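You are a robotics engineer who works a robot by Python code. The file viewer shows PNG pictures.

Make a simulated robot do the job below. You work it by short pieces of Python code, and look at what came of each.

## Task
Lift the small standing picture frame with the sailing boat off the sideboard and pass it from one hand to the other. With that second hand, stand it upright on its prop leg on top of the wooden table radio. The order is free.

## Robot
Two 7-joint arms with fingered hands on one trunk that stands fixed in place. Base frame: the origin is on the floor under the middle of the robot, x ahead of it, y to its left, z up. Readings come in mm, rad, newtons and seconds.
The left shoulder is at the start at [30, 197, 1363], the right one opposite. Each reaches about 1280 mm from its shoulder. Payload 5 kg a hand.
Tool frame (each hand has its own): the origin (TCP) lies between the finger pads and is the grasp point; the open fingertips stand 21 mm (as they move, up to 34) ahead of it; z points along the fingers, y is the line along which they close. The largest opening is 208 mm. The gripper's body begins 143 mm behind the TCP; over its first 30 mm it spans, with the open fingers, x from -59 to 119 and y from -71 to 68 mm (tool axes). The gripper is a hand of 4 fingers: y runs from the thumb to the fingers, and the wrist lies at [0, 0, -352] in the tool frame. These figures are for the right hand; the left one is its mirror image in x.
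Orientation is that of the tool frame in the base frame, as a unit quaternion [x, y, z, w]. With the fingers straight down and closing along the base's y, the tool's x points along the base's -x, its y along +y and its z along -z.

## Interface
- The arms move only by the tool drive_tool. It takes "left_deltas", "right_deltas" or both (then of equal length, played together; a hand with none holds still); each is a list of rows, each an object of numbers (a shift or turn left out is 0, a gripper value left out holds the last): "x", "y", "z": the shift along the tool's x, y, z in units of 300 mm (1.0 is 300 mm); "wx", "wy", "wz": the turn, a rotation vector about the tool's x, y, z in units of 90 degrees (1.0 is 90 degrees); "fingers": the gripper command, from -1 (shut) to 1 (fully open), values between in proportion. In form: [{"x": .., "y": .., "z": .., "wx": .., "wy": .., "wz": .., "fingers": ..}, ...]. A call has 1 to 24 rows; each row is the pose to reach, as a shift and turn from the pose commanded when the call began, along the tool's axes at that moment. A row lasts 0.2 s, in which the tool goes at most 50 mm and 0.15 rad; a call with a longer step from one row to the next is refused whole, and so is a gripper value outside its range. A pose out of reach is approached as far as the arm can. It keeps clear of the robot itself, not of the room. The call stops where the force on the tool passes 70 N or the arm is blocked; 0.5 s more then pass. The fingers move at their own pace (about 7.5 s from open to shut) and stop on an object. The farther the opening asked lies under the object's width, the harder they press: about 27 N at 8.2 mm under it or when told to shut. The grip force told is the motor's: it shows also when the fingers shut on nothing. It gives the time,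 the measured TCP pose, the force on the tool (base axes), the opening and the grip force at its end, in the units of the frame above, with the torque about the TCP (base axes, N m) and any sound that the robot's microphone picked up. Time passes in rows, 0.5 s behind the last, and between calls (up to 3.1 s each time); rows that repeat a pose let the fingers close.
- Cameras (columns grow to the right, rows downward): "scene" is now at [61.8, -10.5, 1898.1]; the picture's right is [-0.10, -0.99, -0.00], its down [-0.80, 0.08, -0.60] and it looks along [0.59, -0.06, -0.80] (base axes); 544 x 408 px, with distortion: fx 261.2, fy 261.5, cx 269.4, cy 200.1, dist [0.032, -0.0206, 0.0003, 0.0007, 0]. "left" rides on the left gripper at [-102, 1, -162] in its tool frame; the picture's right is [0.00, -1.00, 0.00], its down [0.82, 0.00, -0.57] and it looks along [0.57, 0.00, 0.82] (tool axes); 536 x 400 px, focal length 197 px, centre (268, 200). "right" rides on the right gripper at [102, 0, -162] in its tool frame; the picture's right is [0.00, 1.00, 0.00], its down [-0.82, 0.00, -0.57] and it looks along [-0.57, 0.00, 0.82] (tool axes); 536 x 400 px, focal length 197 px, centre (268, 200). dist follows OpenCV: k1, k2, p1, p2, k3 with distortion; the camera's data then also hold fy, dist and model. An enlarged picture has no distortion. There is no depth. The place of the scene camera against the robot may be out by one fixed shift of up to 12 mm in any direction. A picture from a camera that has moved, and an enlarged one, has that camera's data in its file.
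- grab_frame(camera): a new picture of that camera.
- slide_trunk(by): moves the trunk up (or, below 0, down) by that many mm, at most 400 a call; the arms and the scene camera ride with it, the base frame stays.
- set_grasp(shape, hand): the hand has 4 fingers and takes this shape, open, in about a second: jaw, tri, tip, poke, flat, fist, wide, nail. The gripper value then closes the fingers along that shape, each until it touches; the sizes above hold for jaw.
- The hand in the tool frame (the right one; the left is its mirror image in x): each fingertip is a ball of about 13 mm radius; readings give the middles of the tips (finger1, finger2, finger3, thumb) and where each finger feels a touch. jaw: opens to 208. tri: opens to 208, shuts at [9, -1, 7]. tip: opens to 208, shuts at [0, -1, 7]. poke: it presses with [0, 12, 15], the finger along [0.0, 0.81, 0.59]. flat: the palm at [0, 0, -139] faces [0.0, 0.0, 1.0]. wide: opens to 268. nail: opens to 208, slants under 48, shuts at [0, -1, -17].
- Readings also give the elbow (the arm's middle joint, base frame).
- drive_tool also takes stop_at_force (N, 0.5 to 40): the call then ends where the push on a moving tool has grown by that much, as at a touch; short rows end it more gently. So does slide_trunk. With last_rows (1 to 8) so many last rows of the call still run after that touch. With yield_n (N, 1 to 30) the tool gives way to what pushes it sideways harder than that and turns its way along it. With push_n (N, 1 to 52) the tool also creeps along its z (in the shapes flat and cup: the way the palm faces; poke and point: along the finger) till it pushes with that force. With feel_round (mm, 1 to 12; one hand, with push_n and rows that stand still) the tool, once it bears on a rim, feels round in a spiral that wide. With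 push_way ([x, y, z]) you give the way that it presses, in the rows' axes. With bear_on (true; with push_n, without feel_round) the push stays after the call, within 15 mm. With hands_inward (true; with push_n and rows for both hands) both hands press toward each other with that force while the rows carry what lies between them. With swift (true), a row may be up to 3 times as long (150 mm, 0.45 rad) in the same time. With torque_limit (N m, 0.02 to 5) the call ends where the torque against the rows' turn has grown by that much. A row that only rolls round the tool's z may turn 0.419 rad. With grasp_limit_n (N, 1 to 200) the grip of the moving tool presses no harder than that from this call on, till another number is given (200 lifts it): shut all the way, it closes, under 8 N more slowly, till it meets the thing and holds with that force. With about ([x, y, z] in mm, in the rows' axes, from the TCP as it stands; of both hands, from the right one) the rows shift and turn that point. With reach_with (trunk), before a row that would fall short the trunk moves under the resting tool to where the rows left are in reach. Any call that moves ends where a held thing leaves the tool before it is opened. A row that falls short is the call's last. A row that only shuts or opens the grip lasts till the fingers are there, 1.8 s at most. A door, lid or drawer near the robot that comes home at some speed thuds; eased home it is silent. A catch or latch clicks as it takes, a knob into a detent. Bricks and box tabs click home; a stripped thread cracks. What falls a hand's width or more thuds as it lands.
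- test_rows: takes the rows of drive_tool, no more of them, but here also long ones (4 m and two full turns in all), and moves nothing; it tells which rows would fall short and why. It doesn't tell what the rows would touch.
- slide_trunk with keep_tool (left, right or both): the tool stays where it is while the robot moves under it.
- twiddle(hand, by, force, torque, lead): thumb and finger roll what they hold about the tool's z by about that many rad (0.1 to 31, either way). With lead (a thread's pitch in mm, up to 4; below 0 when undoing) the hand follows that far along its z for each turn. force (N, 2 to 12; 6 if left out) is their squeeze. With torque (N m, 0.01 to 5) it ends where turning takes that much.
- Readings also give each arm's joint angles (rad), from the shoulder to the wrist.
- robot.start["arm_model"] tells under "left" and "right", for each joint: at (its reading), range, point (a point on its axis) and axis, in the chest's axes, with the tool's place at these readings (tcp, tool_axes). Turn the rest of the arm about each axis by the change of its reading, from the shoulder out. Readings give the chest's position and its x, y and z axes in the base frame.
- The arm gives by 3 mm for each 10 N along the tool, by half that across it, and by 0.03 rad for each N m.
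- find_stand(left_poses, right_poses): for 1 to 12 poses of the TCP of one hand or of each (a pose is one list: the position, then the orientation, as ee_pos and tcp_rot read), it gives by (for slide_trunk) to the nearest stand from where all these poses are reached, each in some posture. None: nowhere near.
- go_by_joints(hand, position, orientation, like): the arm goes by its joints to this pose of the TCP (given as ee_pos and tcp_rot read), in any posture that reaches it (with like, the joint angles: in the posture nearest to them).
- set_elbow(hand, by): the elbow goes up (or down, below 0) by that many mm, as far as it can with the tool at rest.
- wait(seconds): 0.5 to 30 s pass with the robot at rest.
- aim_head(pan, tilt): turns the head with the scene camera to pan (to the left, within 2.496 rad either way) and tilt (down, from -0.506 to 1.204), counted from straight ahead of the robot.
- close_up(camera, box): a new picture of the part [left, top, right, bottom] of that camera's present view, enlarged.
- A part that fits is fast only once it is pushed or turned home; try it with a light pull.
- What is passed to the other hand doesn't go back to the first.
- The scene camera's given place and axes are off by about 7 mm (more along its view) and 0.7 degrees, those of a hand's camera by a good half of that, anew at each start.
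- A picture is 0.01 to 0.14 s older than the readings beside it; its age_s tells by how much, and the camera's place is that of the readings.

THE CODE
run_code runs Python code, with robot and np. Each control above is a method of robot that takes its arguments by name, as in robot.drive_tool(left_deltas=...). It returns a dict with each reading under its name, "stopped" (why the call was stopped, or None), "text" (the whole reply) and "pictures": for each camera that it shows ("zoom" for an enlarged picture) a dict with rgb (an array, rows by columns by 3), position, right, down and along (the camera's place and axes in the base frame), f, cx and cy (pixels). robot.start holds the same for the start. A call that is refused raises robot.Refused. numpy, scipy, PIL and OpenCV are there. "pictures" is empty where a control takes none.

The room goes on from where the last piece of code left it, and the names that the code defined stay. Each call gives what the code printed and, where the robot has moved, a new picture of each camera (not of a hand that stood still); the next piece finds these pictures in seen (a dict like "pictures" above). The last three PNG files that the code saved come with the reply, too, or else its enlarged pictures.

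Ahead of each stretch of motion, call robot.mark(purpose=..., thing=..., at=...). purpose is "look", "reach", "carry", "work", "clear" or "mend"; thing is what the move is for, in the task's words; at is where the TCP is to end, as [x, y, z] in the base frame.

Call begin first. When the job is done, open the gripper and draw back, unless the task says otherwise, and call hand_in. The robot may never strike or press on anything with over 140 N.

Request:
begin()

```text
The code runs in /workdir/runs/start0.
clock: 0.0
left_ee_pos: [647.9, 87.1, 1279.3]
left_tcp_rot: [-0.001, 1.0, 0.0, -0.001]
left_force: [-0.7, 0.0, 0.1]
left_moment: [-0.03, 0.02, -0.01]
left_opening: 207.8
left_gripper_force: 0.0
left_shape: jaw
left_fingertips: [[-37.5, 116.7, 7.3], [-0.1, 117.2, 8.1], [36.8, 116.8, 8.2], [-0.2, -120.1, 5.6]]
left_joint angles: [-0.384, 0.443, -0.098, 1.681, -0.323, 1.143, 2.016]
left_elbow: [258.9, 255.8, 1782.8]
right_ee_pos: [538.4, -432.0, 1282.0]
right_tcp_rot: [-0.001, 1.0, 0.0, 0.0]
right_force: [0.0, 0.3, 0.7]
right_moment: [0.02, -0.02, 0.0]
right_opening: 207.9
right_gripper_force: 0.0
right_shape: jaw
right_fingertips: [[36.9, 116.2, 9.1], [-0.1, 115.6, 8.8], [-36.9, 115.9, 9.2], [0.0, -119.5, 5.7]]
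right_joint angles: [0.293, 0.112, 0.052, 1.859, -0.386, 1.114, -1.649]
right_elbow: [120.1, -382.0, 1795.1]
trunk travel left (down, up): [-215.0, 275.0]
chest position: [4.8, -1.7, 1363.0]
chest axes: [[1.0, 0.0, -0.0033], [0.0, 1.0, 0.001], [0.0033, -0.001, 1.0]]
head pan, tilt: [-0.099, 0.927]
at 0 s; pictures: scene, right, left
```

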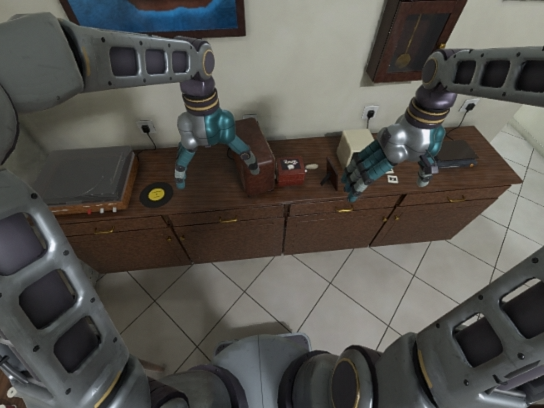

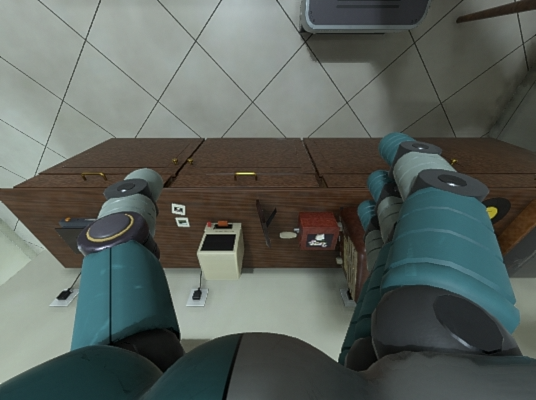

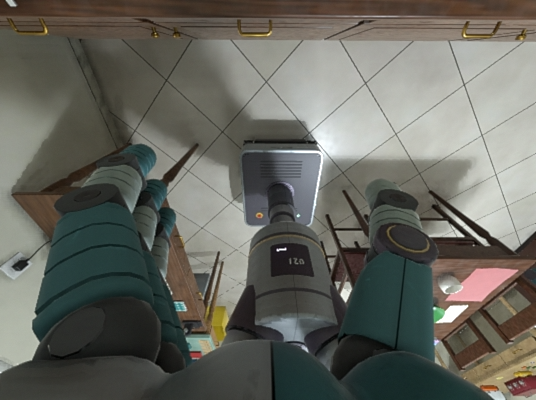

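```python
from PIL import Image
import json
def save(p,name,scale=1):
    im=Image.fromarray(np.array(p['rgb']).astype('uint8'))
    if scale!=1: im=im.resize((int(im.width*scale),int(im.height*scale)),Image.LANCZOS)
    im.save(name)
def info(p): return {k:(np.round(v,4).tolist() if not isinstance(v,str) else v) for k,v in p.items() if k!='rgb'}
for k,p in robot.start['pictures'].items(): print(k,info(p))
print(robot.start.keys())
print(robot.start['arm_model'])
z1=robot.close_up(camera='scene',box=[225,105,385,225])['pictures']['zoom']; print(info(z1), z1['rgb'].shape)
z2=robot.close_up(camera='right',box=[230,180,380,300])['pictures']['zoom']; print(info(z2))
save(z1,'a.png');save(z2,'b.png')
```

```text
scene {'position': [61.8, -10.5, 1898.1], 'right': [-0.0994, -0.995, -0.0007], 'down': [-0.7978, 0.0801, -0.5976], 'along': [0.5947, -0.0589, -0.8018], 'f': 261.2, 'cx': 269.4, 'cy': 200.1, 'fy': 261.5, 'dist': [0.032, -0.0206, 0.0003, 0.0007, 0.0], 'model': 'radial', 'age_s': 0.032}
right {'position': [435.0, -431.5, 1444.3], 'right': [0.0057, 1.0, 0.001], 'down': [0.8211, -0.0052, 0.5708], 'along': [0.5708, -0.0025, -0.8211], 'f': 196.6, 'cx': 268.0, 'cy': 200.0, 'age_s': 0.043}
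left {'position': [749.6, 87.4, 1442.0], 'right': [0.0049, -1.0, -0.0017], 'down': [-0.8205, -0.005, 0.5717], 'along': [-0.5717, -0.0014, -0.8205], 'f': 196.6, 'cx': 268.0, 'cy': 200.0, 'age_s': 0.055}
dict_keys(['stopped', 'text', 'clock', 'left_ee_pos', 'left_tcp_rot', 'left_force', 'left_moment', 'left_opening', 'left_gripper_force', 'left_shape', 'left_fingertips', 'left_joint angles', 'left_elbow', 'right_ee_pos', 'right_tcp_rot', 'right_force', 'right_moment', 'right_opening', 'right_gripper_force', 'right_shape', 'right_fingertips', 'right_joint angles', 'right_elbow', 'trunk travel left (down, up)', 'chest position', 'chest axes', 'head pan, tilt', 'pictures', 'arm_model'])
{'left': {'at': [-0.38345, 0.44314, -0.09826, 1.68005, -0.32306, 1.14267, 2.0162], 'range': [[-2.25147, 2.25147], [-1.46608, 2.05949], [-2.56563, 2.56563], [0.03491, 2.56563], [-2.86234, 2.86234], [-2.00713, 2.00713], [-3.00197, 3.00197]], 'point': [[26.1, 137.0, -165.5], [25.5, 198.2, 1.6], [82.1, 221.2, 131.5], [251.8, 258.5, 421.0], [389.2, 208.2, 400.3], [636.4, 90.4, 277.1], [636.8, 90.3, 207.1]], 'axis': [[-0.0031, 0.3438, 0.939], [0.3752, 0.8708, -0.3176], [-0.3946, -0.16, -0.9048], [0.2911, 0.9122, -0.2883], [-0.8233, 0.3923, 0.4102], [0.4308, 0.9025, 0.0014], [-0.0055, 0.0011, 1.0]], 'slides': [False, False, False, False, False, False, False], 'tcp': [638.4, 90.0, -75.1], 'tool_axes': [[-1.0, 0.0, -0.0055], [0.0, 1.0, -0.0011], [0.0055, -0.0011, -1.0]]}, 'right': {'at': [0.29234, 0.11083, 0.05253, 1.8593, -0.38589, 1.11335, -1.64986], 'range': [[-2.25147, 2.25147], [-1.46608, 2.05949], [-2.56563, 2.56563], [0.03491, 2.56563], [-2.86234, 2.86234], [-2.00713, 2.00713], [-3.00197, 3.00197]], 'point': [[26.1, -134.6, -165.3], [25.5, -195.5, 2.0], [40.3, -248.6, 134.5], [116.4, -380.4, 435.9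], [259.2, -407.9, 410.2], [528.6, -429.2, 279.1], [529.0, -429.3, 209.1]], 'axis': [[0.0031, 0.342, -0.9397], [0.2872, 0.8998, 0.3284], [0.103, -0.3699, 0.9234], [0.2367, 0.9107, 0.3384], [0.8969, -0.0709, -0.4366], [0.0787, 0.9969, -0.0003], [0.0057, -0.0007, -1.0]], 'slides': [False, False, False, False, False, False, False], 'tcp': [530.6, -429.5, -73.1], 'tool_axes': [[-1.0, -0.0002, -0.0057], [-0.0002, 1.0, -0.0007], [0.0057, -0.0007, -1.0]]}}
{'position': [61.8, -10.5, 1898.1], 'right': [-0.0994, -0.995, -0.0007], 'down': [-0.7978, 0.0801, -0.5976], 'along': [0.5947, -0.0589, -0.8018], 'f': 892.8, 'cx': 151.4, 'cy': 323.9, 'age_s': 0.032} (410, 544, 3)
{'position': [435.0, -431.5, 1444.3], 'right': [0.0057, 1.0, 0.001], 'down': [0.8211, -0.0052, 0.5708], 'along': [0.5708, -0.0025, -0.8211], 'f': 655.3, 'cx': 144.7, 'cy': 66.7, 'age_s': 0.043}
at 0 s; pictures: a.png, b.png
```

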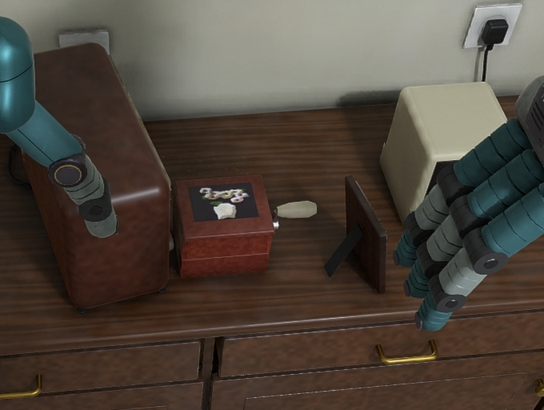

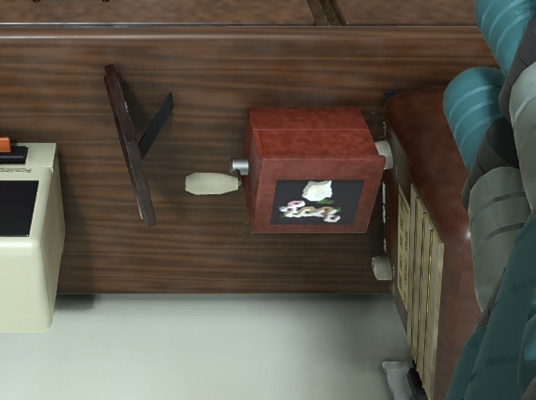

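```python
S1=robot.close_up(camera='scene',box=[305,148,365,196])['pictures']['zoom']; print(info(S1), S1['rgb'].shape)
R1=robot.close_up(camera='right',box=[235,194,305,254])['pictures']['zoom']; print(info(R1),R1['rgb'].shape)
save(S1,'a.png',2);save(R1,'b.png',2)
S0=robot.grab_frame(camera='scene')['pictures']['scene']; save(S0,'c.png',2)
```

```text
{'position': [61.8, -10.5, 1898.1], 'right': [-0.0994, -0.995, -0.0007], 'down': [-0.7978, 0.0801, -0.5976], 'along': [0.5947, -0.0589, -0.8018], 'f': 2238.5, 'cx': -288.0, 'cy': 444.9, 'age_s': 0.032} (410, 544, 3)
{'position': [435.0, -431.5, 1444.3], 'right': [0.0057, 1.0, 0.001], 'down': [0.8211, -0.0052, 0.5708], 'along': [0.5708, -0.0025, -0.8211], 'f': 1310.5, 'cx': 254.7, 'cy': 40.0, 'age_s': 0.043} (400, 536, 3)
at 0 s; pictures: a.png, b.png, c.png
```

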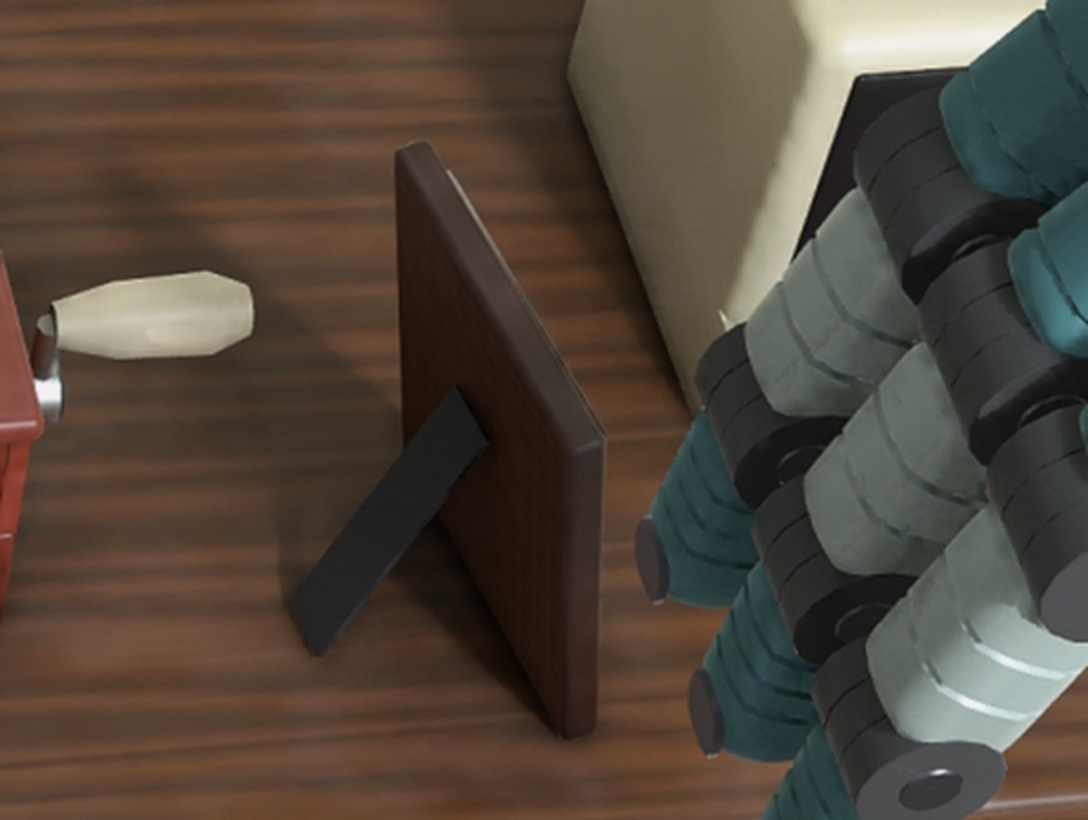

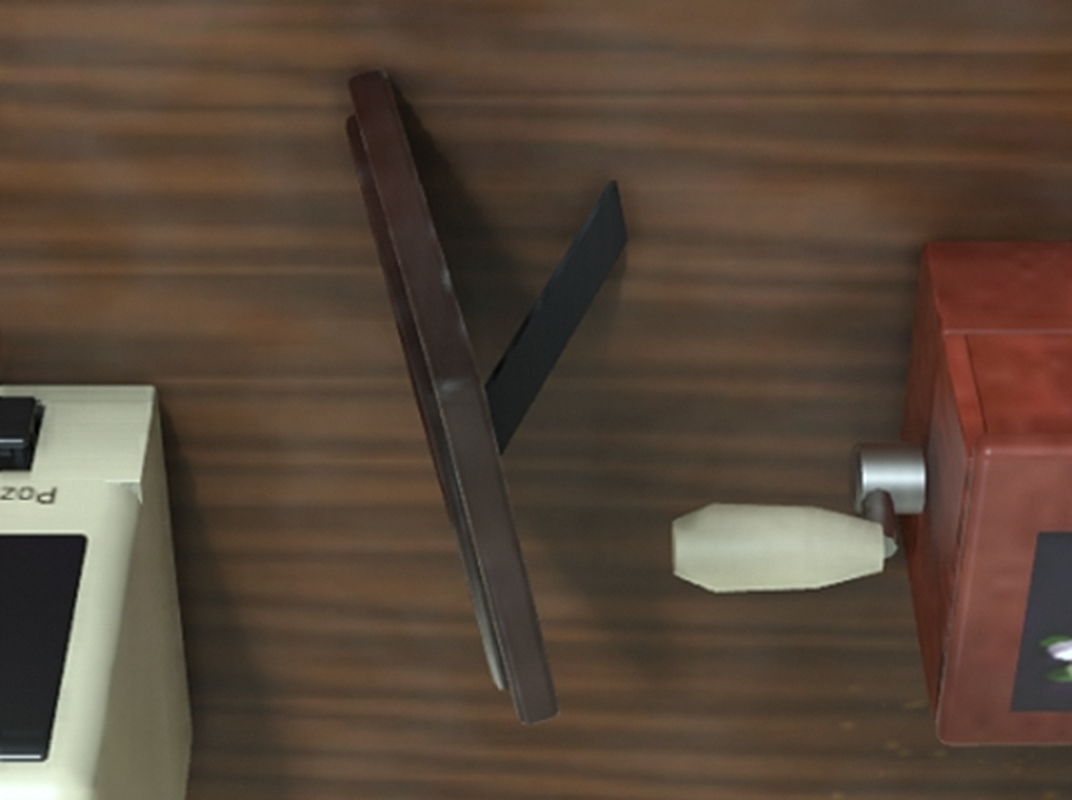

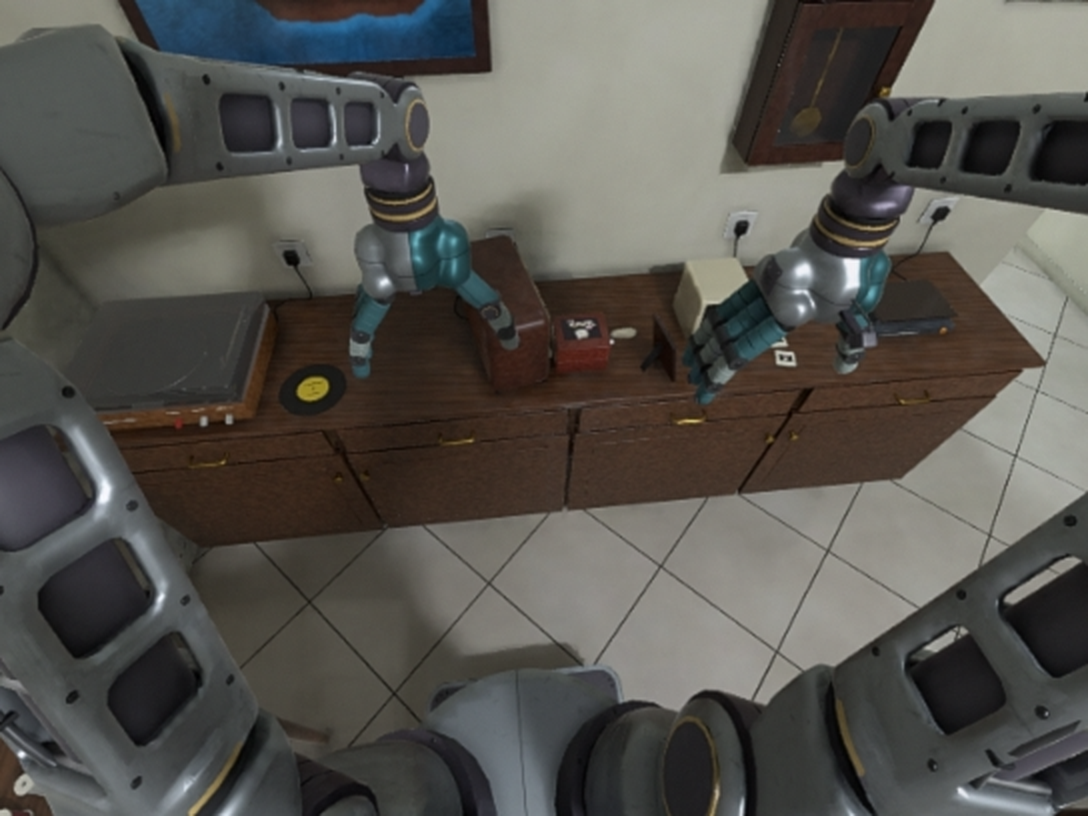

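```python
import cv2
from scipy.spatial.transform import Rotation as Rot
np.set_printoptions(precision=3,suppress=True,linewidth=160)
def ray(p,u,v,s=1):
    u=(u+0.5)/s-0.5; v=(v+0.5)/s-0.5
    if 'dist' in p:
        K=np.array([[p['f'],0,p['cx']],[0,p['fy'],p['cy']],[0,0,1]])
        x,y=cv2.undistortPoints(np.array([[[u,v]]],float),K,np.array(p['dist']))[0,0]
    else: x=(u-p['cx'])/p['f']; y=(v-p['cy'])/p['f']
    d=x*np.array(p['right'])+y*np.array(p['down'])+np.array(p['along'])
    return np.array(p['position'],float),d/np.linalg.norm(d)
def tri(*rs):
    A=sum(np.eye(3)-np.outer(d,d) for o,d in rs); b=sum((np.eye(3)-np.outer(d,d))@o for o,d in rs)
    X=np.linalg.solve(A,b); return X,[round(float(np.linalg.norm(np.cross(X-o,d))),1) for o,d in rs]
def onz(r,z): o,d=r; return o+d*(z-o[2])/d[2]
def proj(p,X,s=1):
    X=np.atleast_2d(X)-np.array(p['position']); x=X@np.array(p['right']);y=X@np.array(p['down']);z=X@np.array(p['along'])
    x=x/z;y=y/z
    if 'dist' in p:
        k1,k2,p1,p2,k3=p['dist'];r2=x*x+y*y;f=1+k1*r2+k2*r2*r2
        x,y=x*f+2*p1*x*y+p2*(r2+2*x*x),y*f+p1*(r2+2*y*y)+2*p2*x*y
    return (np.c_[x*p['f']+p['cx'],y*p.get('fy',p['f'])+p['cy']]+0.5)*s-0.5
P={'tfb':((396,150),(559,714)),'tff':((428,141),(523,724)),'tnb':((572,455),(479,378)),'tnf':((604,441),(438,385)),'bnb':((563,738),(386,69)),'bnf':((596,731),(349,78)),'lbf':((287,606),(628,240)),'lbn':((315,658),(615,180)),'ltf':((457,386),(502,450)),'ltn':((488,441),(487,385)),'crank':((253,311),(673,547))}
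F={}
for k,(a,b) in P.items():
    X,e=tri(ray(S1,*a,2),ray(R1,*b,2));F[k]=X;print(k,X,e)
S2=robot.close_up(camera='scene',box=[205,105,325,205])['pictures']['zoom']
R2=robot.close_up(camera='right',box=[290,195,430,320])['pictures']['zoom']
save(S2,'a.png',2);save(R2,'b.png',2)
```

```text
tfb [1063.685 -420.214  892.346] [4.8, 4.8]
tff [1067.019 -431.347  892.698] [4.3, 4.3]
tnb [ 925.73  -442.488  894.863] [6.3, 6.3]
tnf [ 930.998 -454.106  892.91 ] [7.1, 7.1]
bnb [ 924.647 -471.886  750.838] [10.3, 10.3]
bnf [ 929.069 -484.331  748.396] [9.7, 9.7]
lbf [ 992.806 -393.504  750.282] [7.6, 7.6]
lbn [ 968.221 -397.991  750.648] [8.6, 8.6]
ltf [1006.173 -437.001  838.741] [7.2, 7.2]
ltn [ 980.361 -441.163  838.858] [8.3, 8.3]
crank [1054.442 -381.621  831.186] [5.8, 5.8]
at 0 s; pictures: a.png, b.png
```

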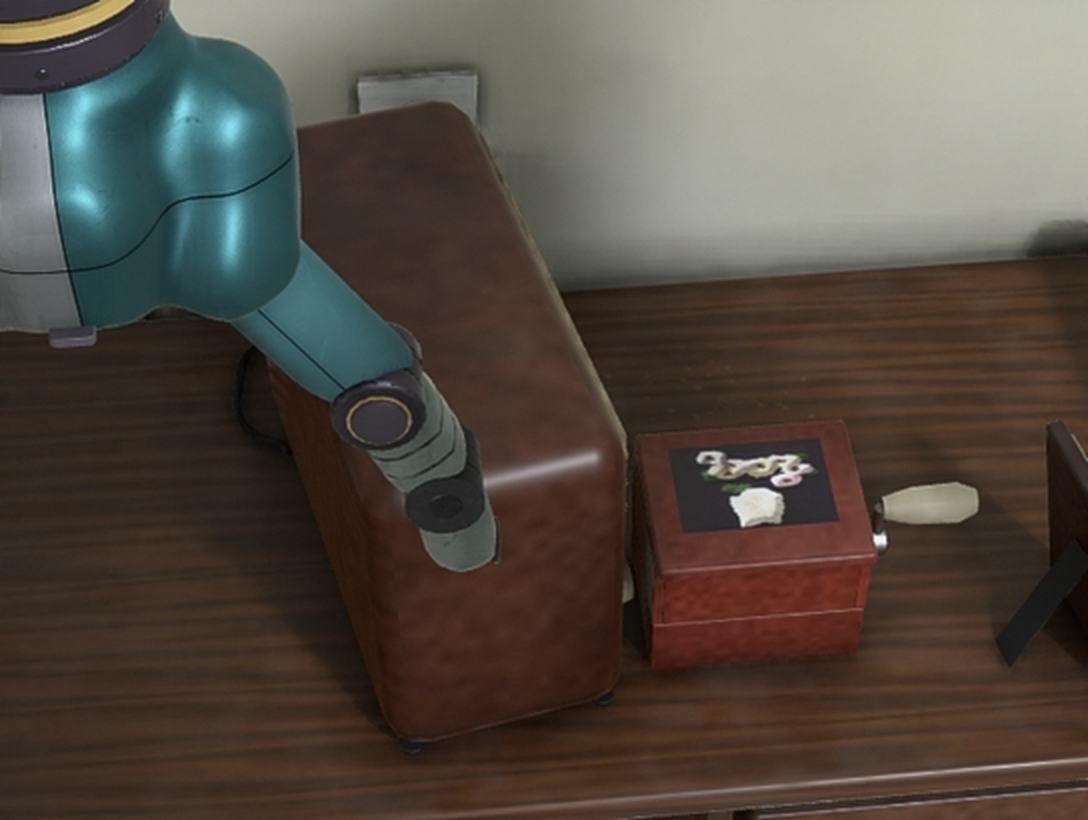

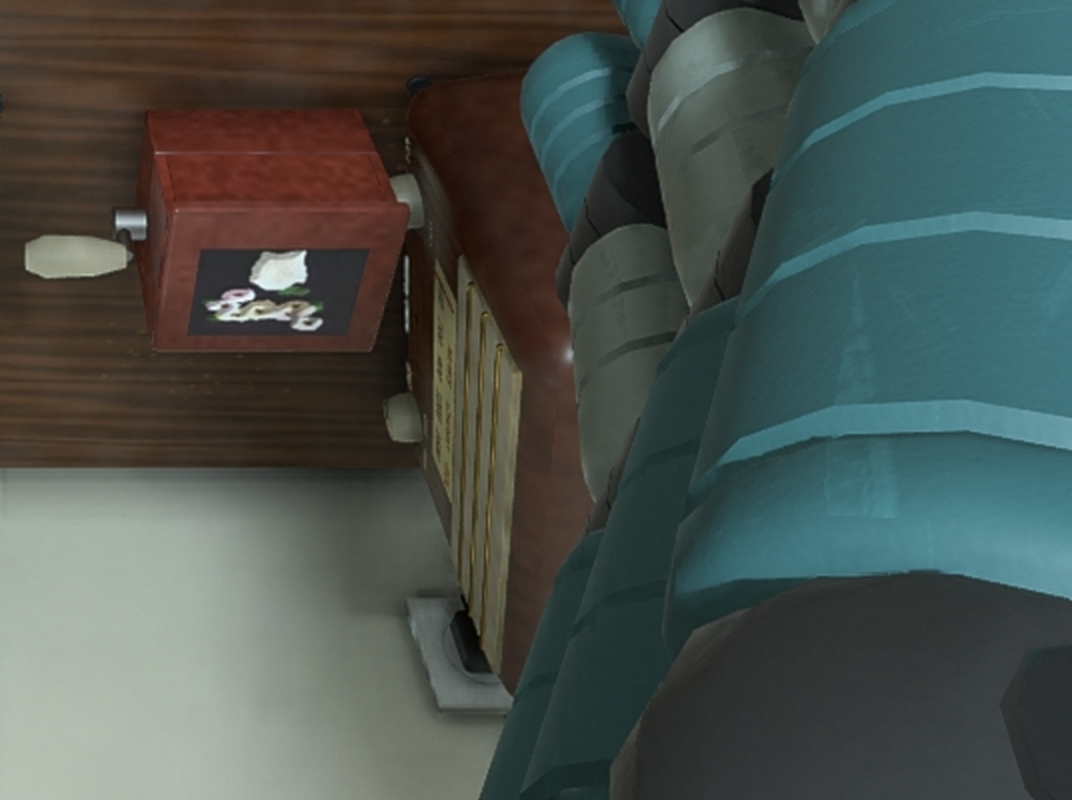

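```python
from PIL import ImageDraw
st=robot.start
def pose(r,h): return np.array(r[h+'_ee_pos'],float),Rot.from_quat(r[h+'_tcp_rot']).as_matrix()
def tips(r,h):
    p,R=pose(r,h); return np.array(r[h+'_fingertips'])@R.T+p
def overlay(p,name,s=2,pts=(),balls=(),lines=()):
    im=Image.fromarray(np.array(p['rgb']).astype('uint8')); im=im.resize((im.width*s,im.height*s),Image.LANCZOS); d=ImageDraw.Draw(im)
    for X in pts:
        u,v=proj(p,X,s)[0]; d.ellipse([u-2,v-2,u+2,v+2],fill='red')
    for X in balls:
        u,v=proj(p,X,s)[0]; r=13*p['f']*s/((X-np.array(p['position']))@np.array(p['along'])); d.ellipse([u-r,v-r,u+r,v+r],outline='yellow'); d.ellipse([u-1,v-1,u+1,v+1],fill='yellow')
    for A,B in lines:
        q=proj(p,np.linspace(A,B,8),s); d.line([tuple(x) for x in q],fill='lime')
    im.save(name)
S3=robot.close_up(camera='scene',box=[335,115,455,205])['pictures']['zoom']
S4=robot.close_up(camera='scene',box=[160,105,280,195])['pictures']['zoom']
overlay(S3,'a.png',balls=tips(st,'right'));overlay(S4,'b.png',balls=tips(st,'left'))
R0=robot.grab_frame(camera='right')['pictures']['right']; overlay(R0,'c.png',balls=tips(st,'right'))
```

```text
at 0 s; pictures: a.png, b.png, c.png
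```

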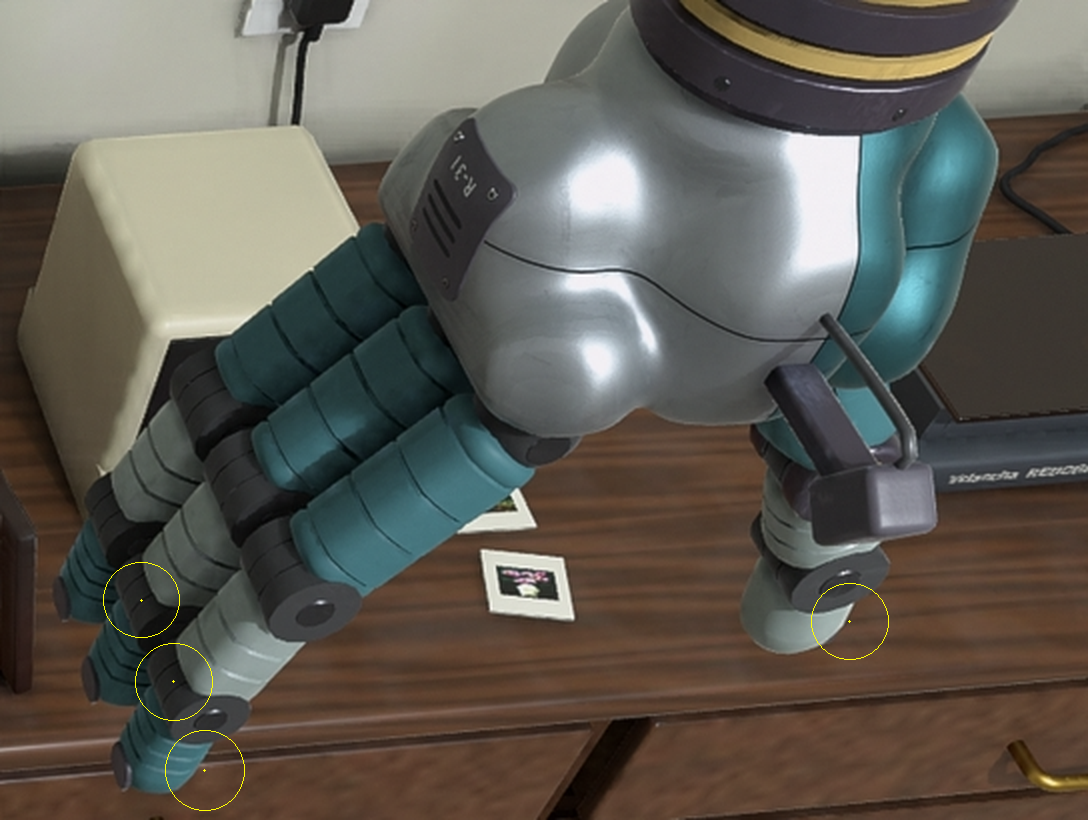

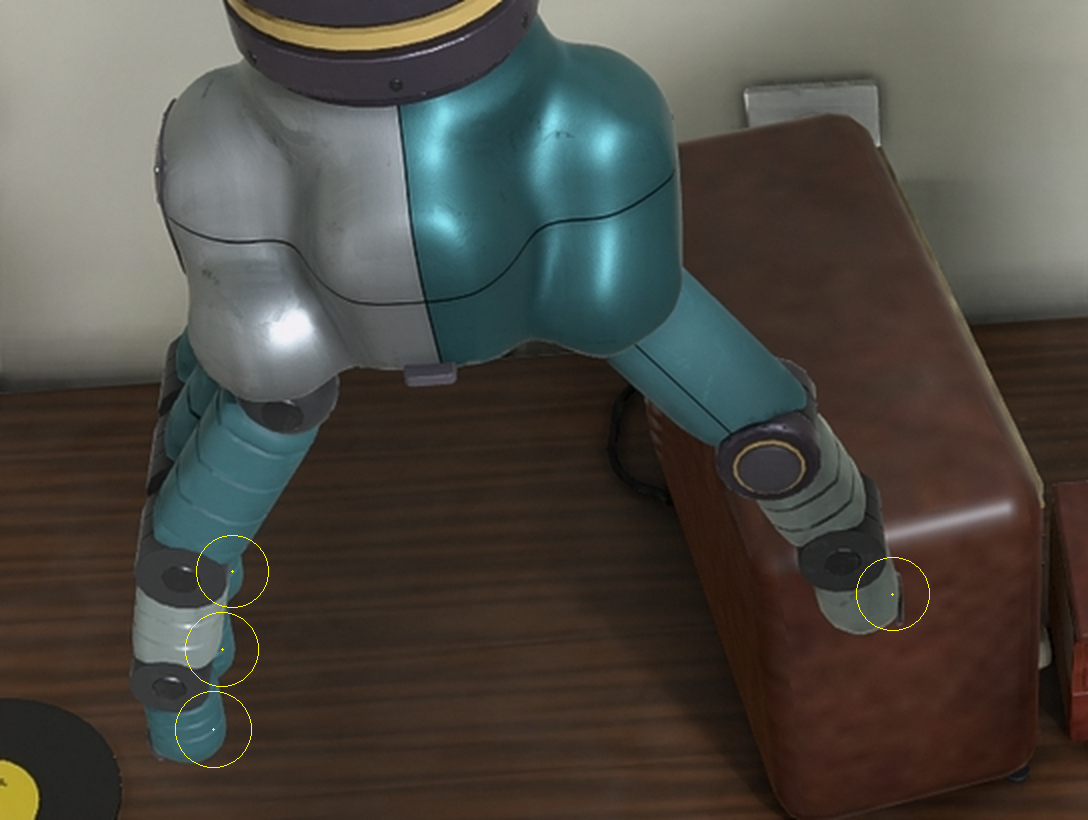

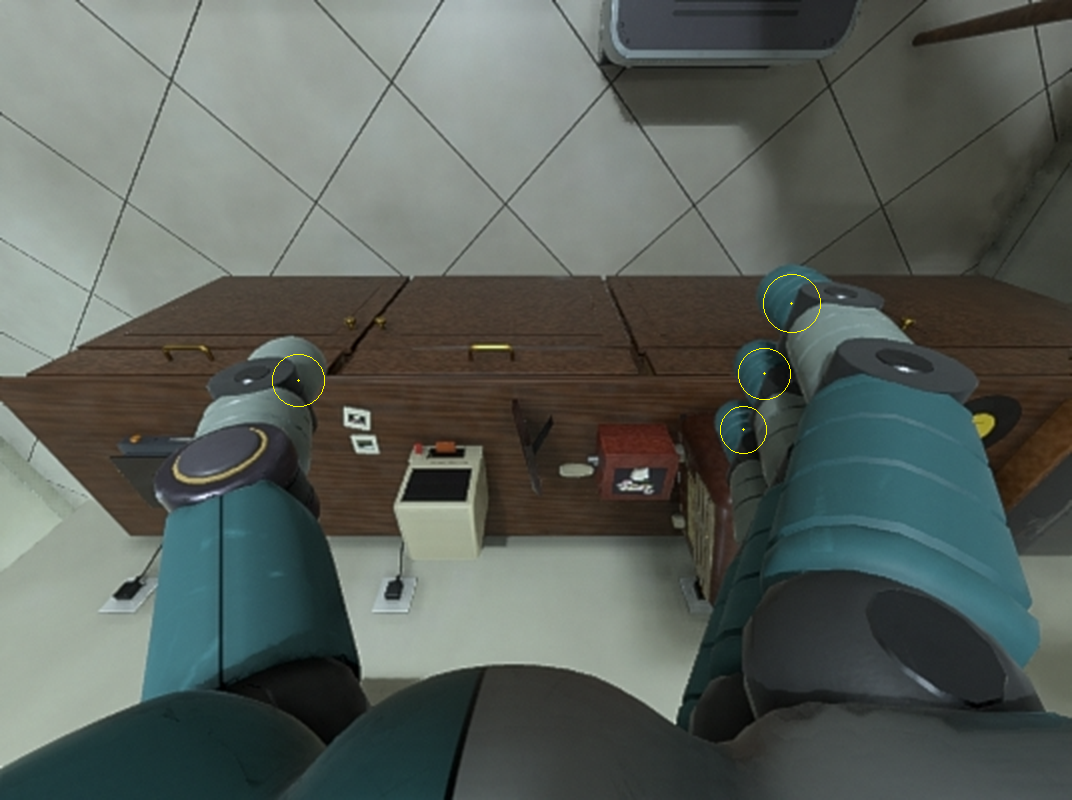

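```python
def ballring(p,X,r=13,n=40):
    o=np.array(p['position']);d=X-o;L=np.linalg.norm(d);d=d/L
    a=np.cross(d,[0.3,0.5,0.8]);a/=np.linalg.norm(a);b=np.cross(d,a)
    t=np.linspace(0,2*np.pi,n); rr=r*L/np.sqrt(L*L-r*r)
    return X+rr*(np.outer(np.cos(t),a)+np.outer(np.sin(t),b))
def overlay(p,name,s=2,pts=(),balls=(),lines=(),gain=1.0):
    im=Image.fromarray((255*(np.array(p['rgb'])/255.)**(1/gain)).astype('uint8')); im=im.resize((im.width*s,im.height*s),Image.LANCZOS); d=ImageDraw.Draw(im)
    for X in pts:
        u,v=proj(p,X,s)[0]; d.ellipse([u-2,v-2,u+2,v+2],fill='red')
    for X in balls:
        d.line([tuple(x) for x in proj(p,ballring(p,X),s)],fill='yellow'); u,v=proj(p,X,s)[0]; d.ellipse([u-1,v-1,u+1,v+1],fill='yellow')
    for A,B in lines:
        q=proj(p,np.linspace(A,B,8),s); d.line([tuple(x) for x in q],fill='lime')
    im.save(name)
R3=robot.close_up(camera='right',box=[320,120,460,230])['pictures']['zoom']
R4=robot.close_up(camera='right',box=[90,150,210,240])['pictures']['zoom']
overlay(R3,'a.png',balls=tips(st,'right'));overlay(R4,'b.png',balls=tips(st,'right'))
print(proj(R3,tips(st,'right'),2),proj(R4,tips(st,'right'),2))
S5=robot.close_up(camera='scene',box=[340,0,544,200])['pictures']['zoom'];save(S5,'c.png',2)
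```

```text
[[  578.178   229.265]
 [  478.55    485.616]
 [  402.096   689.398]
 [-1216.686   508.631]] [[2720.667   13.385]
 [2598.893  326.723]
 [2505.443  575.806]
 [ 526.805  354.854]]
at 0 s; pictures: a.png, b.png, c.png
```

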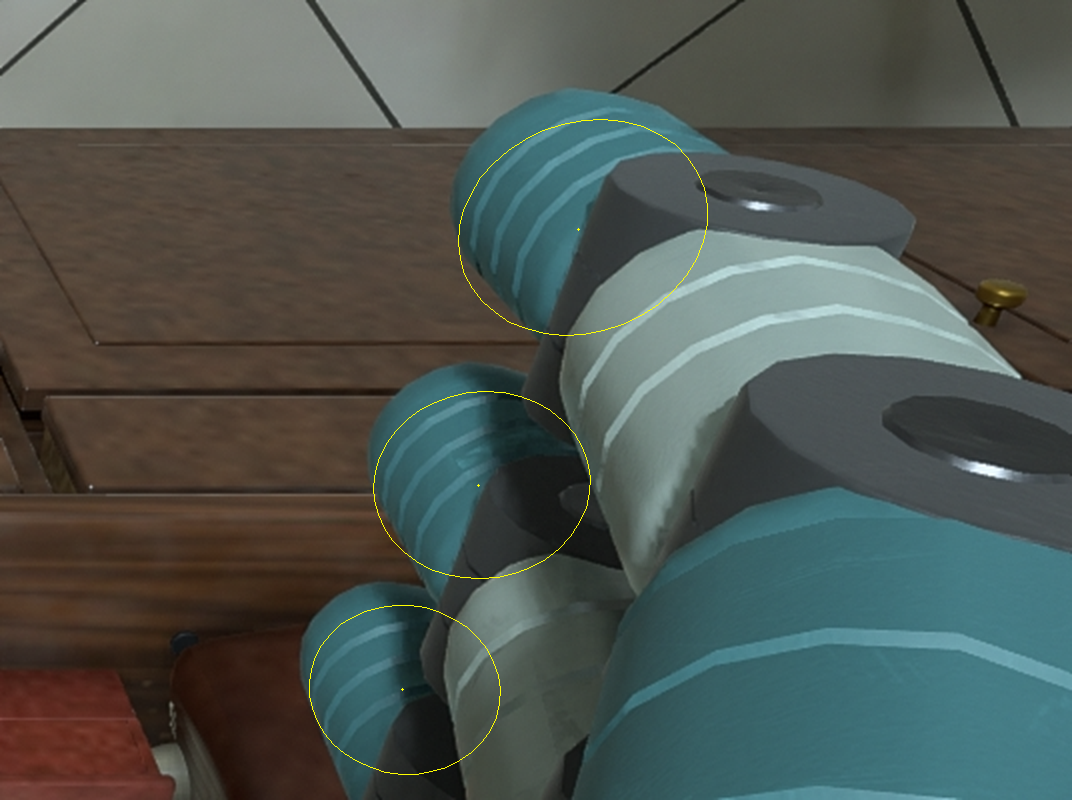

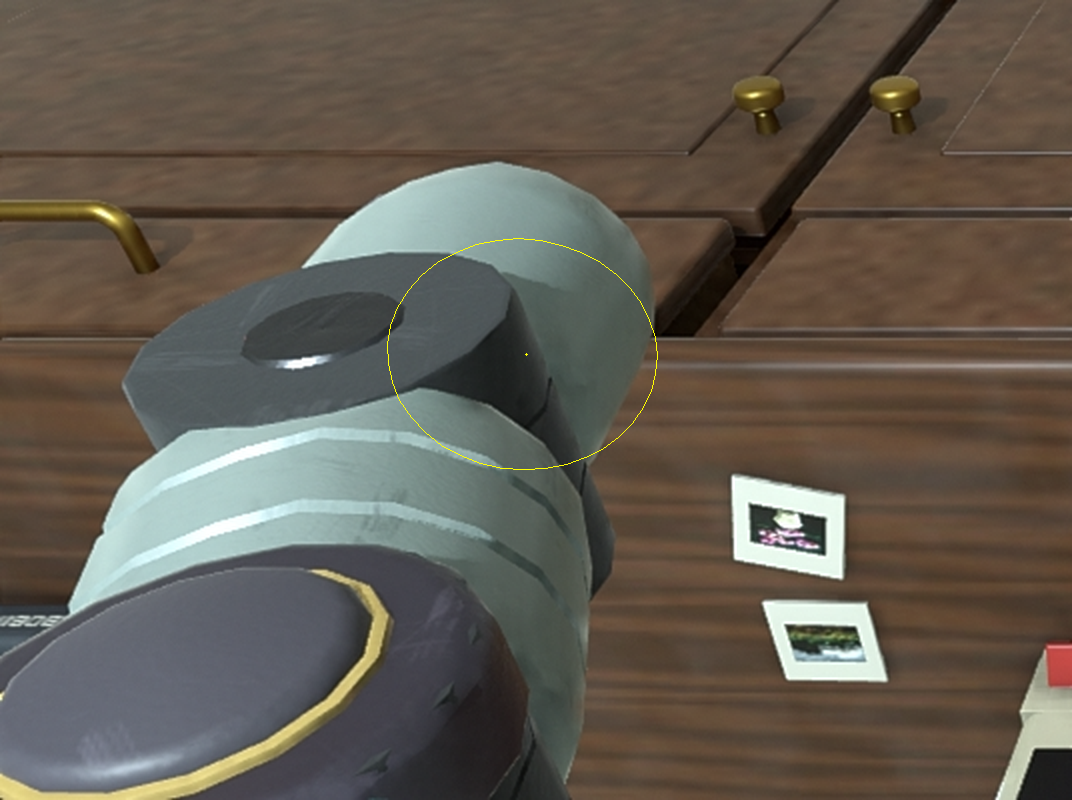

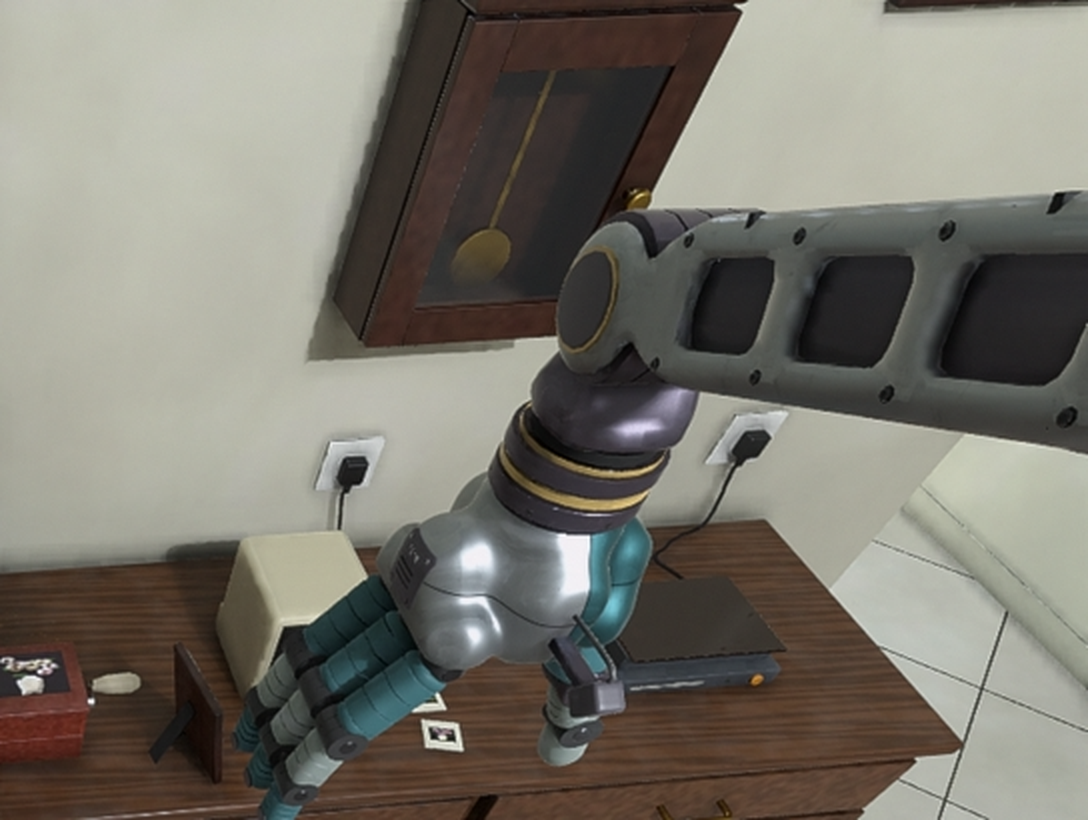

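```python
from scipy.optimize import least_squares
def corr(p,e):
    q=dict(p); C=np.c_[p['right'],p['down'],p['along']]
    q['position']=np.array(p['position'])+C@e[:3]; C=C@Rot.from_rotvec(np.radians(e[3:6])).as_matrix()
    q['right'],q['down'],q['along']=C.T; return q
def frameR(yaw,lean):  # columns: u (width, near->far), b (toward back), v (up the face)
    return (Rot.from_euler('z',yaw,degrees=True)*Rot.from_euler('x',-lean,degrees=True)).as_matrix()
tr,tl=tips(st,'right'),tips(st,'left')
known=[('s',S3,(153,753),tr[0],3),('s',S3,(120,668),tr[1],3),('s',S3,(91,586),tr[2],3),('s',S3,(783,611),tr[3],3),
('s',S4,(186,724),tl[2],3),('s',S4,(197,645),tl[1],4),('s',S4,(859,594),tl[3],3),
('r',R3,(571,199),tr[0],7),('r',R3,(471,459),tr[1],7),('r',R3,(394,667),tr[2],7),('r',R4,(505,297),tr[3],14)]
pairs={k:[('s',S1,a),('r',R1,b)] for k,(a,b) in P.items() if k in('lbf','lbn','ltf','ltn','crank')}
for k,a,b in [('sl1',(480,549),(844,579)),('sl2',(562,555),(733,560)),('sl3',(575,620),(732,475)),('sl4',(490,616),(845,494))]: pairs[k]=[('s',S3,a),('r',R4,b)]
for k,a,b in [('m1',(669,449),(348,335)),('m2',(819,438),(189,335)),('m3',(838,521),(202,248)),('m4',(682,533),(368,249)),('mb1',(652,668),(359,111)),('mb2',(857,652),(147,111)),('foot',(603,699),(419,85)),('grille',(627,437),(521,373))]: pairs[k]=[('s',S2,a),('r',R2,b)]
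fobs=[(c,im,P[k][i],k) for k in ('tfb','tff','tnb','tnf','bnb','bnf') for i,(c,im) in enumerate((('s',S1),('r',R1)))]
ontable={'lbf':2,'lbn':2,'sl1':2,'sl2':2,'sl3':2,'sl4':2,'mb1':0,'mb2':0}
def floc(k,W,H,T): return np.array([(W/2 if k[1]=='f' else -W/2),(T/2 if k[2]=='b' else -T/2),(H if k[0]=='t' else 0)])
def BA():
    keys=list(pairs)
    def res(x):
        E={'s':x[:6],'r':x[6:12]}; o=x[12:15]; R=frameR(*x[15:17]); W,H,T,zt=x[17:21]; X=x[21:].reshape(-1,3)
        r=[x[:3]/[7,7,9],x[3:6]/0.5,x[6:9]/2.5,x[9:12]/0.3]
        for c,im,uv,Y,s in known: r.append((proj(corr(im,E[c]),Y,2)[0]-uv)/s)
        for k,Y in zip(keys,X):
            for c,im,uv in pairs[k]: r.append((proj(corr(im,E[c]),Y,2)[0]-uv)/1.5)
            if k in ontable: r.append([(Y[2]-zt-ontable[k])/1.0])
        for c,im,uv,k in fobs: r.append((proj(corr(im,E[c]),o+R@floc(k,W,H,T),2)[0]-uv)/2.5)
        r.append([((o+R@floc('bnb',W,H,T))[2]-zt-0.5)/1.0])
        return np.concatenate(r)
    X0=np.array([tri(*[ray(im,*uv,2) for c,im,uv in pairs[k]])[0] for k in keys])
    s=least_squares(res,np.r_[np.zeros(12),995,-465,750,9,11,140,147,12,749,X0.ravel()],loss='soft_l1')
    sd=np.sqrt(np.diag(np.linalg.inv(s.jac.T@s.jac)))
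    print('cost',s.cost,len(s.fun));print(s.x[:12]);print(s.x[12:21]);print(sd[12:21])
    return s.x,dict(zip(keys,s.x[21:].reshape(-1,3)))
x,PT=BA();Es,Er=x[:6],x[6:12]
for k,v in PT.items():print(k,v)
```

```text
cost 21.130054209000157 135
[  6.561  -0.498 -13.56   -0.313   0.416   0.301   0.934   3.827  -0.283  -0.156   0.009  -0.237]
[ 948.453 -464.41   802.672    9.622   11.861  127.609  147.146   10.521  800.596]
[2.407 2.364 3.247 0.298 0.281 0.955 1.365 0.462 3.205]
lbf [ 948.67  -395.48   802.468]
lbn [ 925.999 -399.794  802.092]
ltf [ 952.722 -434.684  895.177]
ltn [ 929.553 -438.793  893.958]
crank [1002.261 -383.682  883.446]
sl1 [ 965.728 -785.255  802.632]
sl2 [ 954.734 -834.567  802.535]
sl3 [ 904.509 -821.247  802.607]
sl4 [ 914.775 -772.135  802.555]
m1 [1042.274 -183.296  912.272]
m2 [1042.572 -282.163  911.776]
m3 [ 970.158 -281.892  909.342]
m4 [ 972.863 -182.546  907.152]
mb1 [ 952.3   -163.571  800.73 ]
mb2 [ 951.891 -302.177  800.648]
foot [ 930.863 -128.457  800.053]
grille [ 945.149 -141.871 1022.923]
at 0 s; pictures: none, as the robot has not moved
```

```python
L1=robot.close_up(camera='left',box=[200,0,380,135])['pictures']['zoom'];overlay(L1,'a.png',gain=1.3)
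L2=robot.close_up(camera='left',box=[376,0,536,120])['pictures']['zoom'];overlay(L2,'b.png',gain=1.3)
S6=robot.close_up(camera='scene',box=[195,185,415,350])['pictures']['zoom'];overlay(S6,'c.png',gain=1.3)
```

```text
at 0 s; pictures: a.png, b.png, c.png
```

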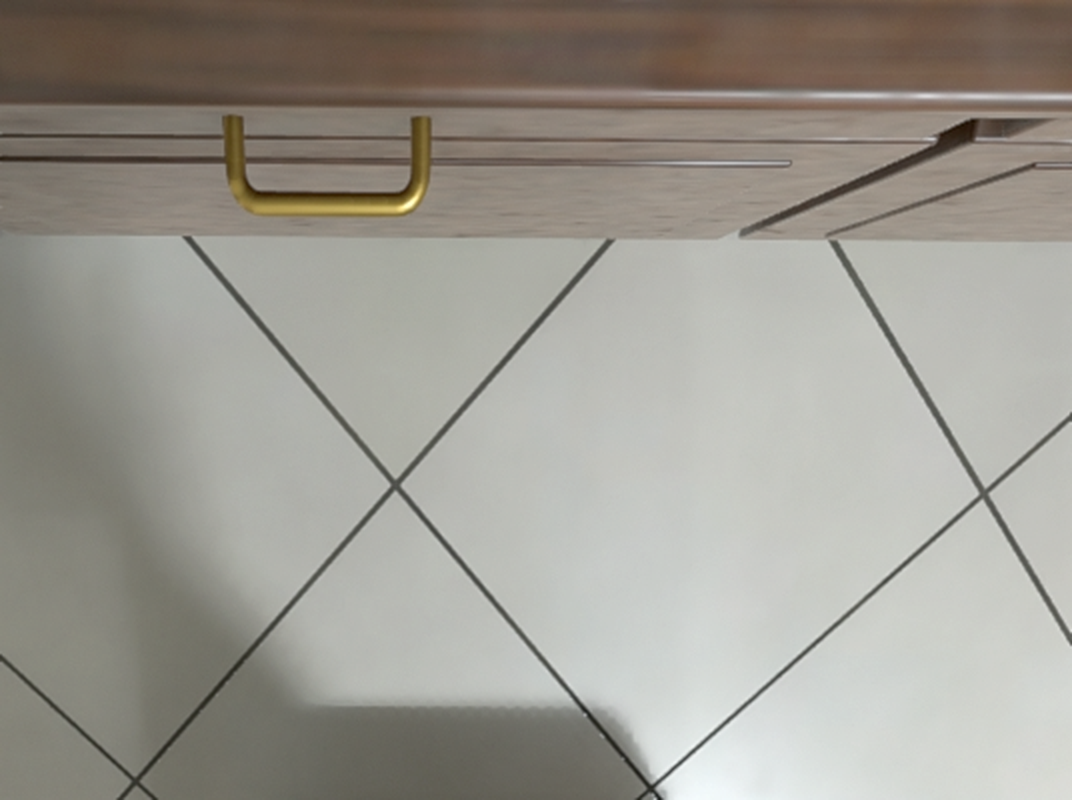

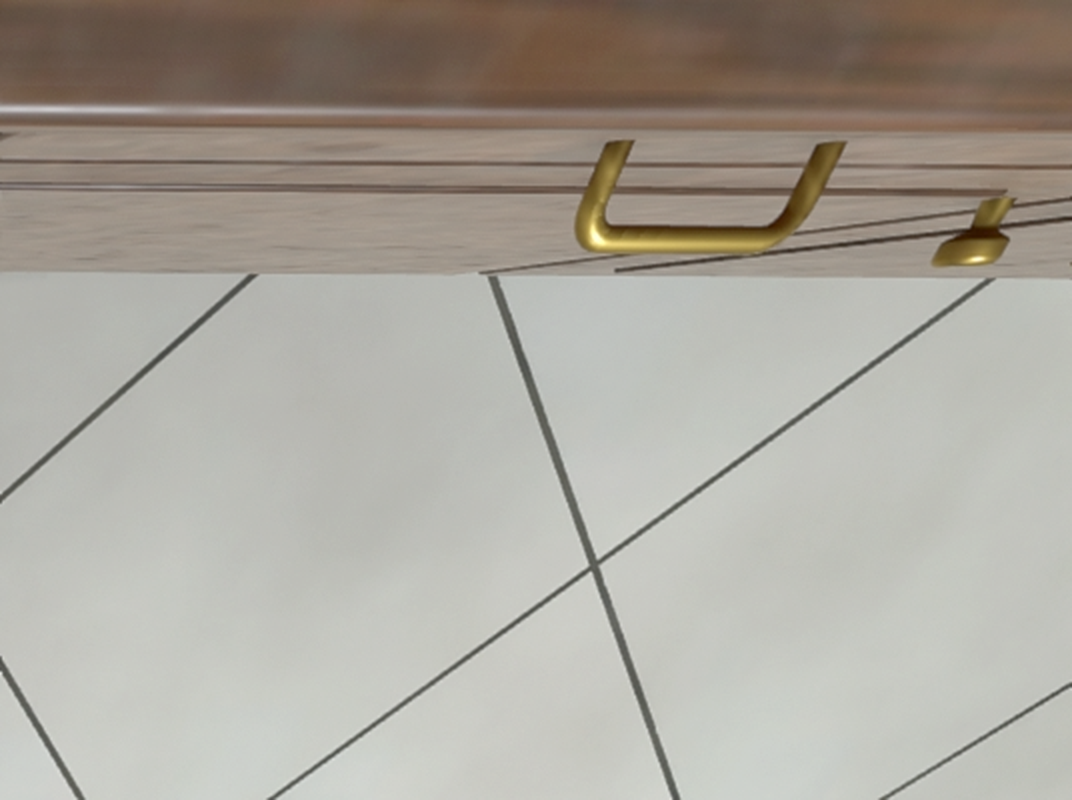

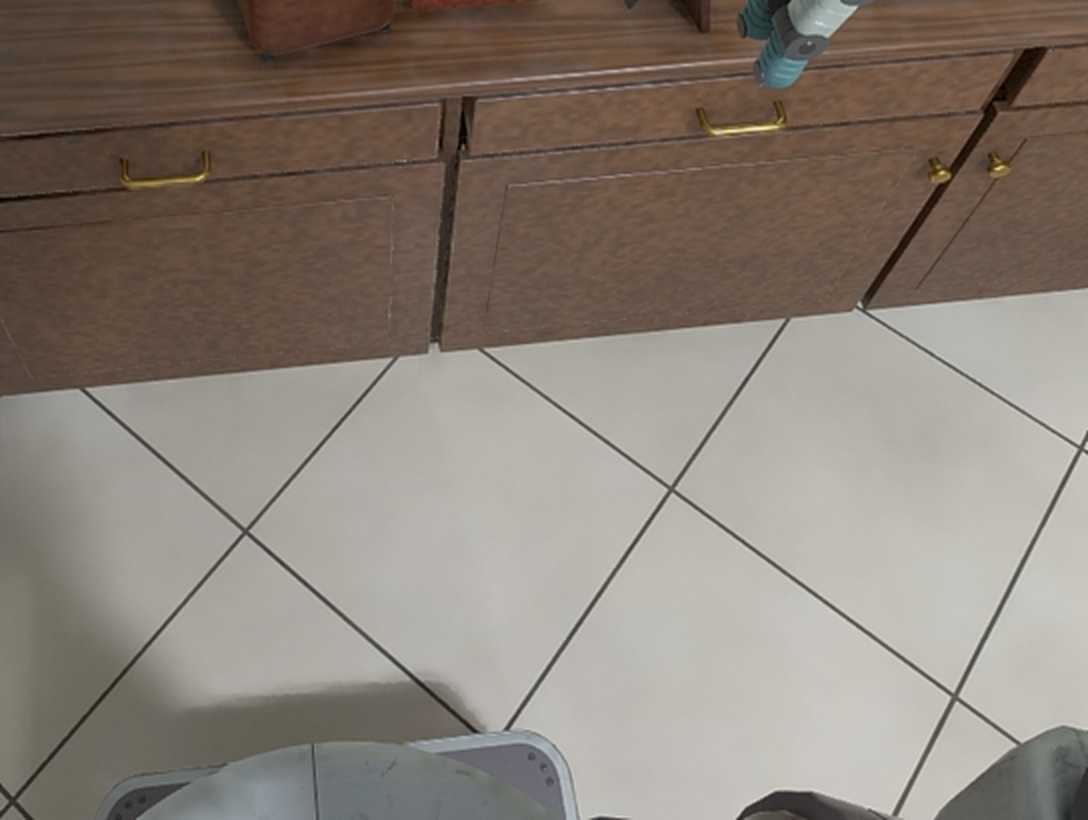

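```python
R5=robot.close_up(camera='right',box=[150,30,380,200])['pictures']['zoom'];overlay(R5,'a.png',gain=1.3)
L3=robot.close_up(camera='left',box=[90,130,230,235])['pictures']['zoom'];overlay(L3,'b.png',balls=tl)
L4=robot.close_up(camera='left',box=[330,150,450,240])['pictures']['zoom'];overlay(L4,'c.png',balls=tl)
print(proj(L3,tl,2),proj(L4,tl,2))
```

```text
[[ 369.131  151.993]
 [ 474.334  423.099]
 [ 561.544  640.441]
 [2277.037  438.28 ]] [[-1703.075    -0.649]
 [-1580.341   315.635]
 [-1478.598   569.195]
 [  522.773   333.346]]
at 0 s; pictures: a.png, b.png, c.png
```

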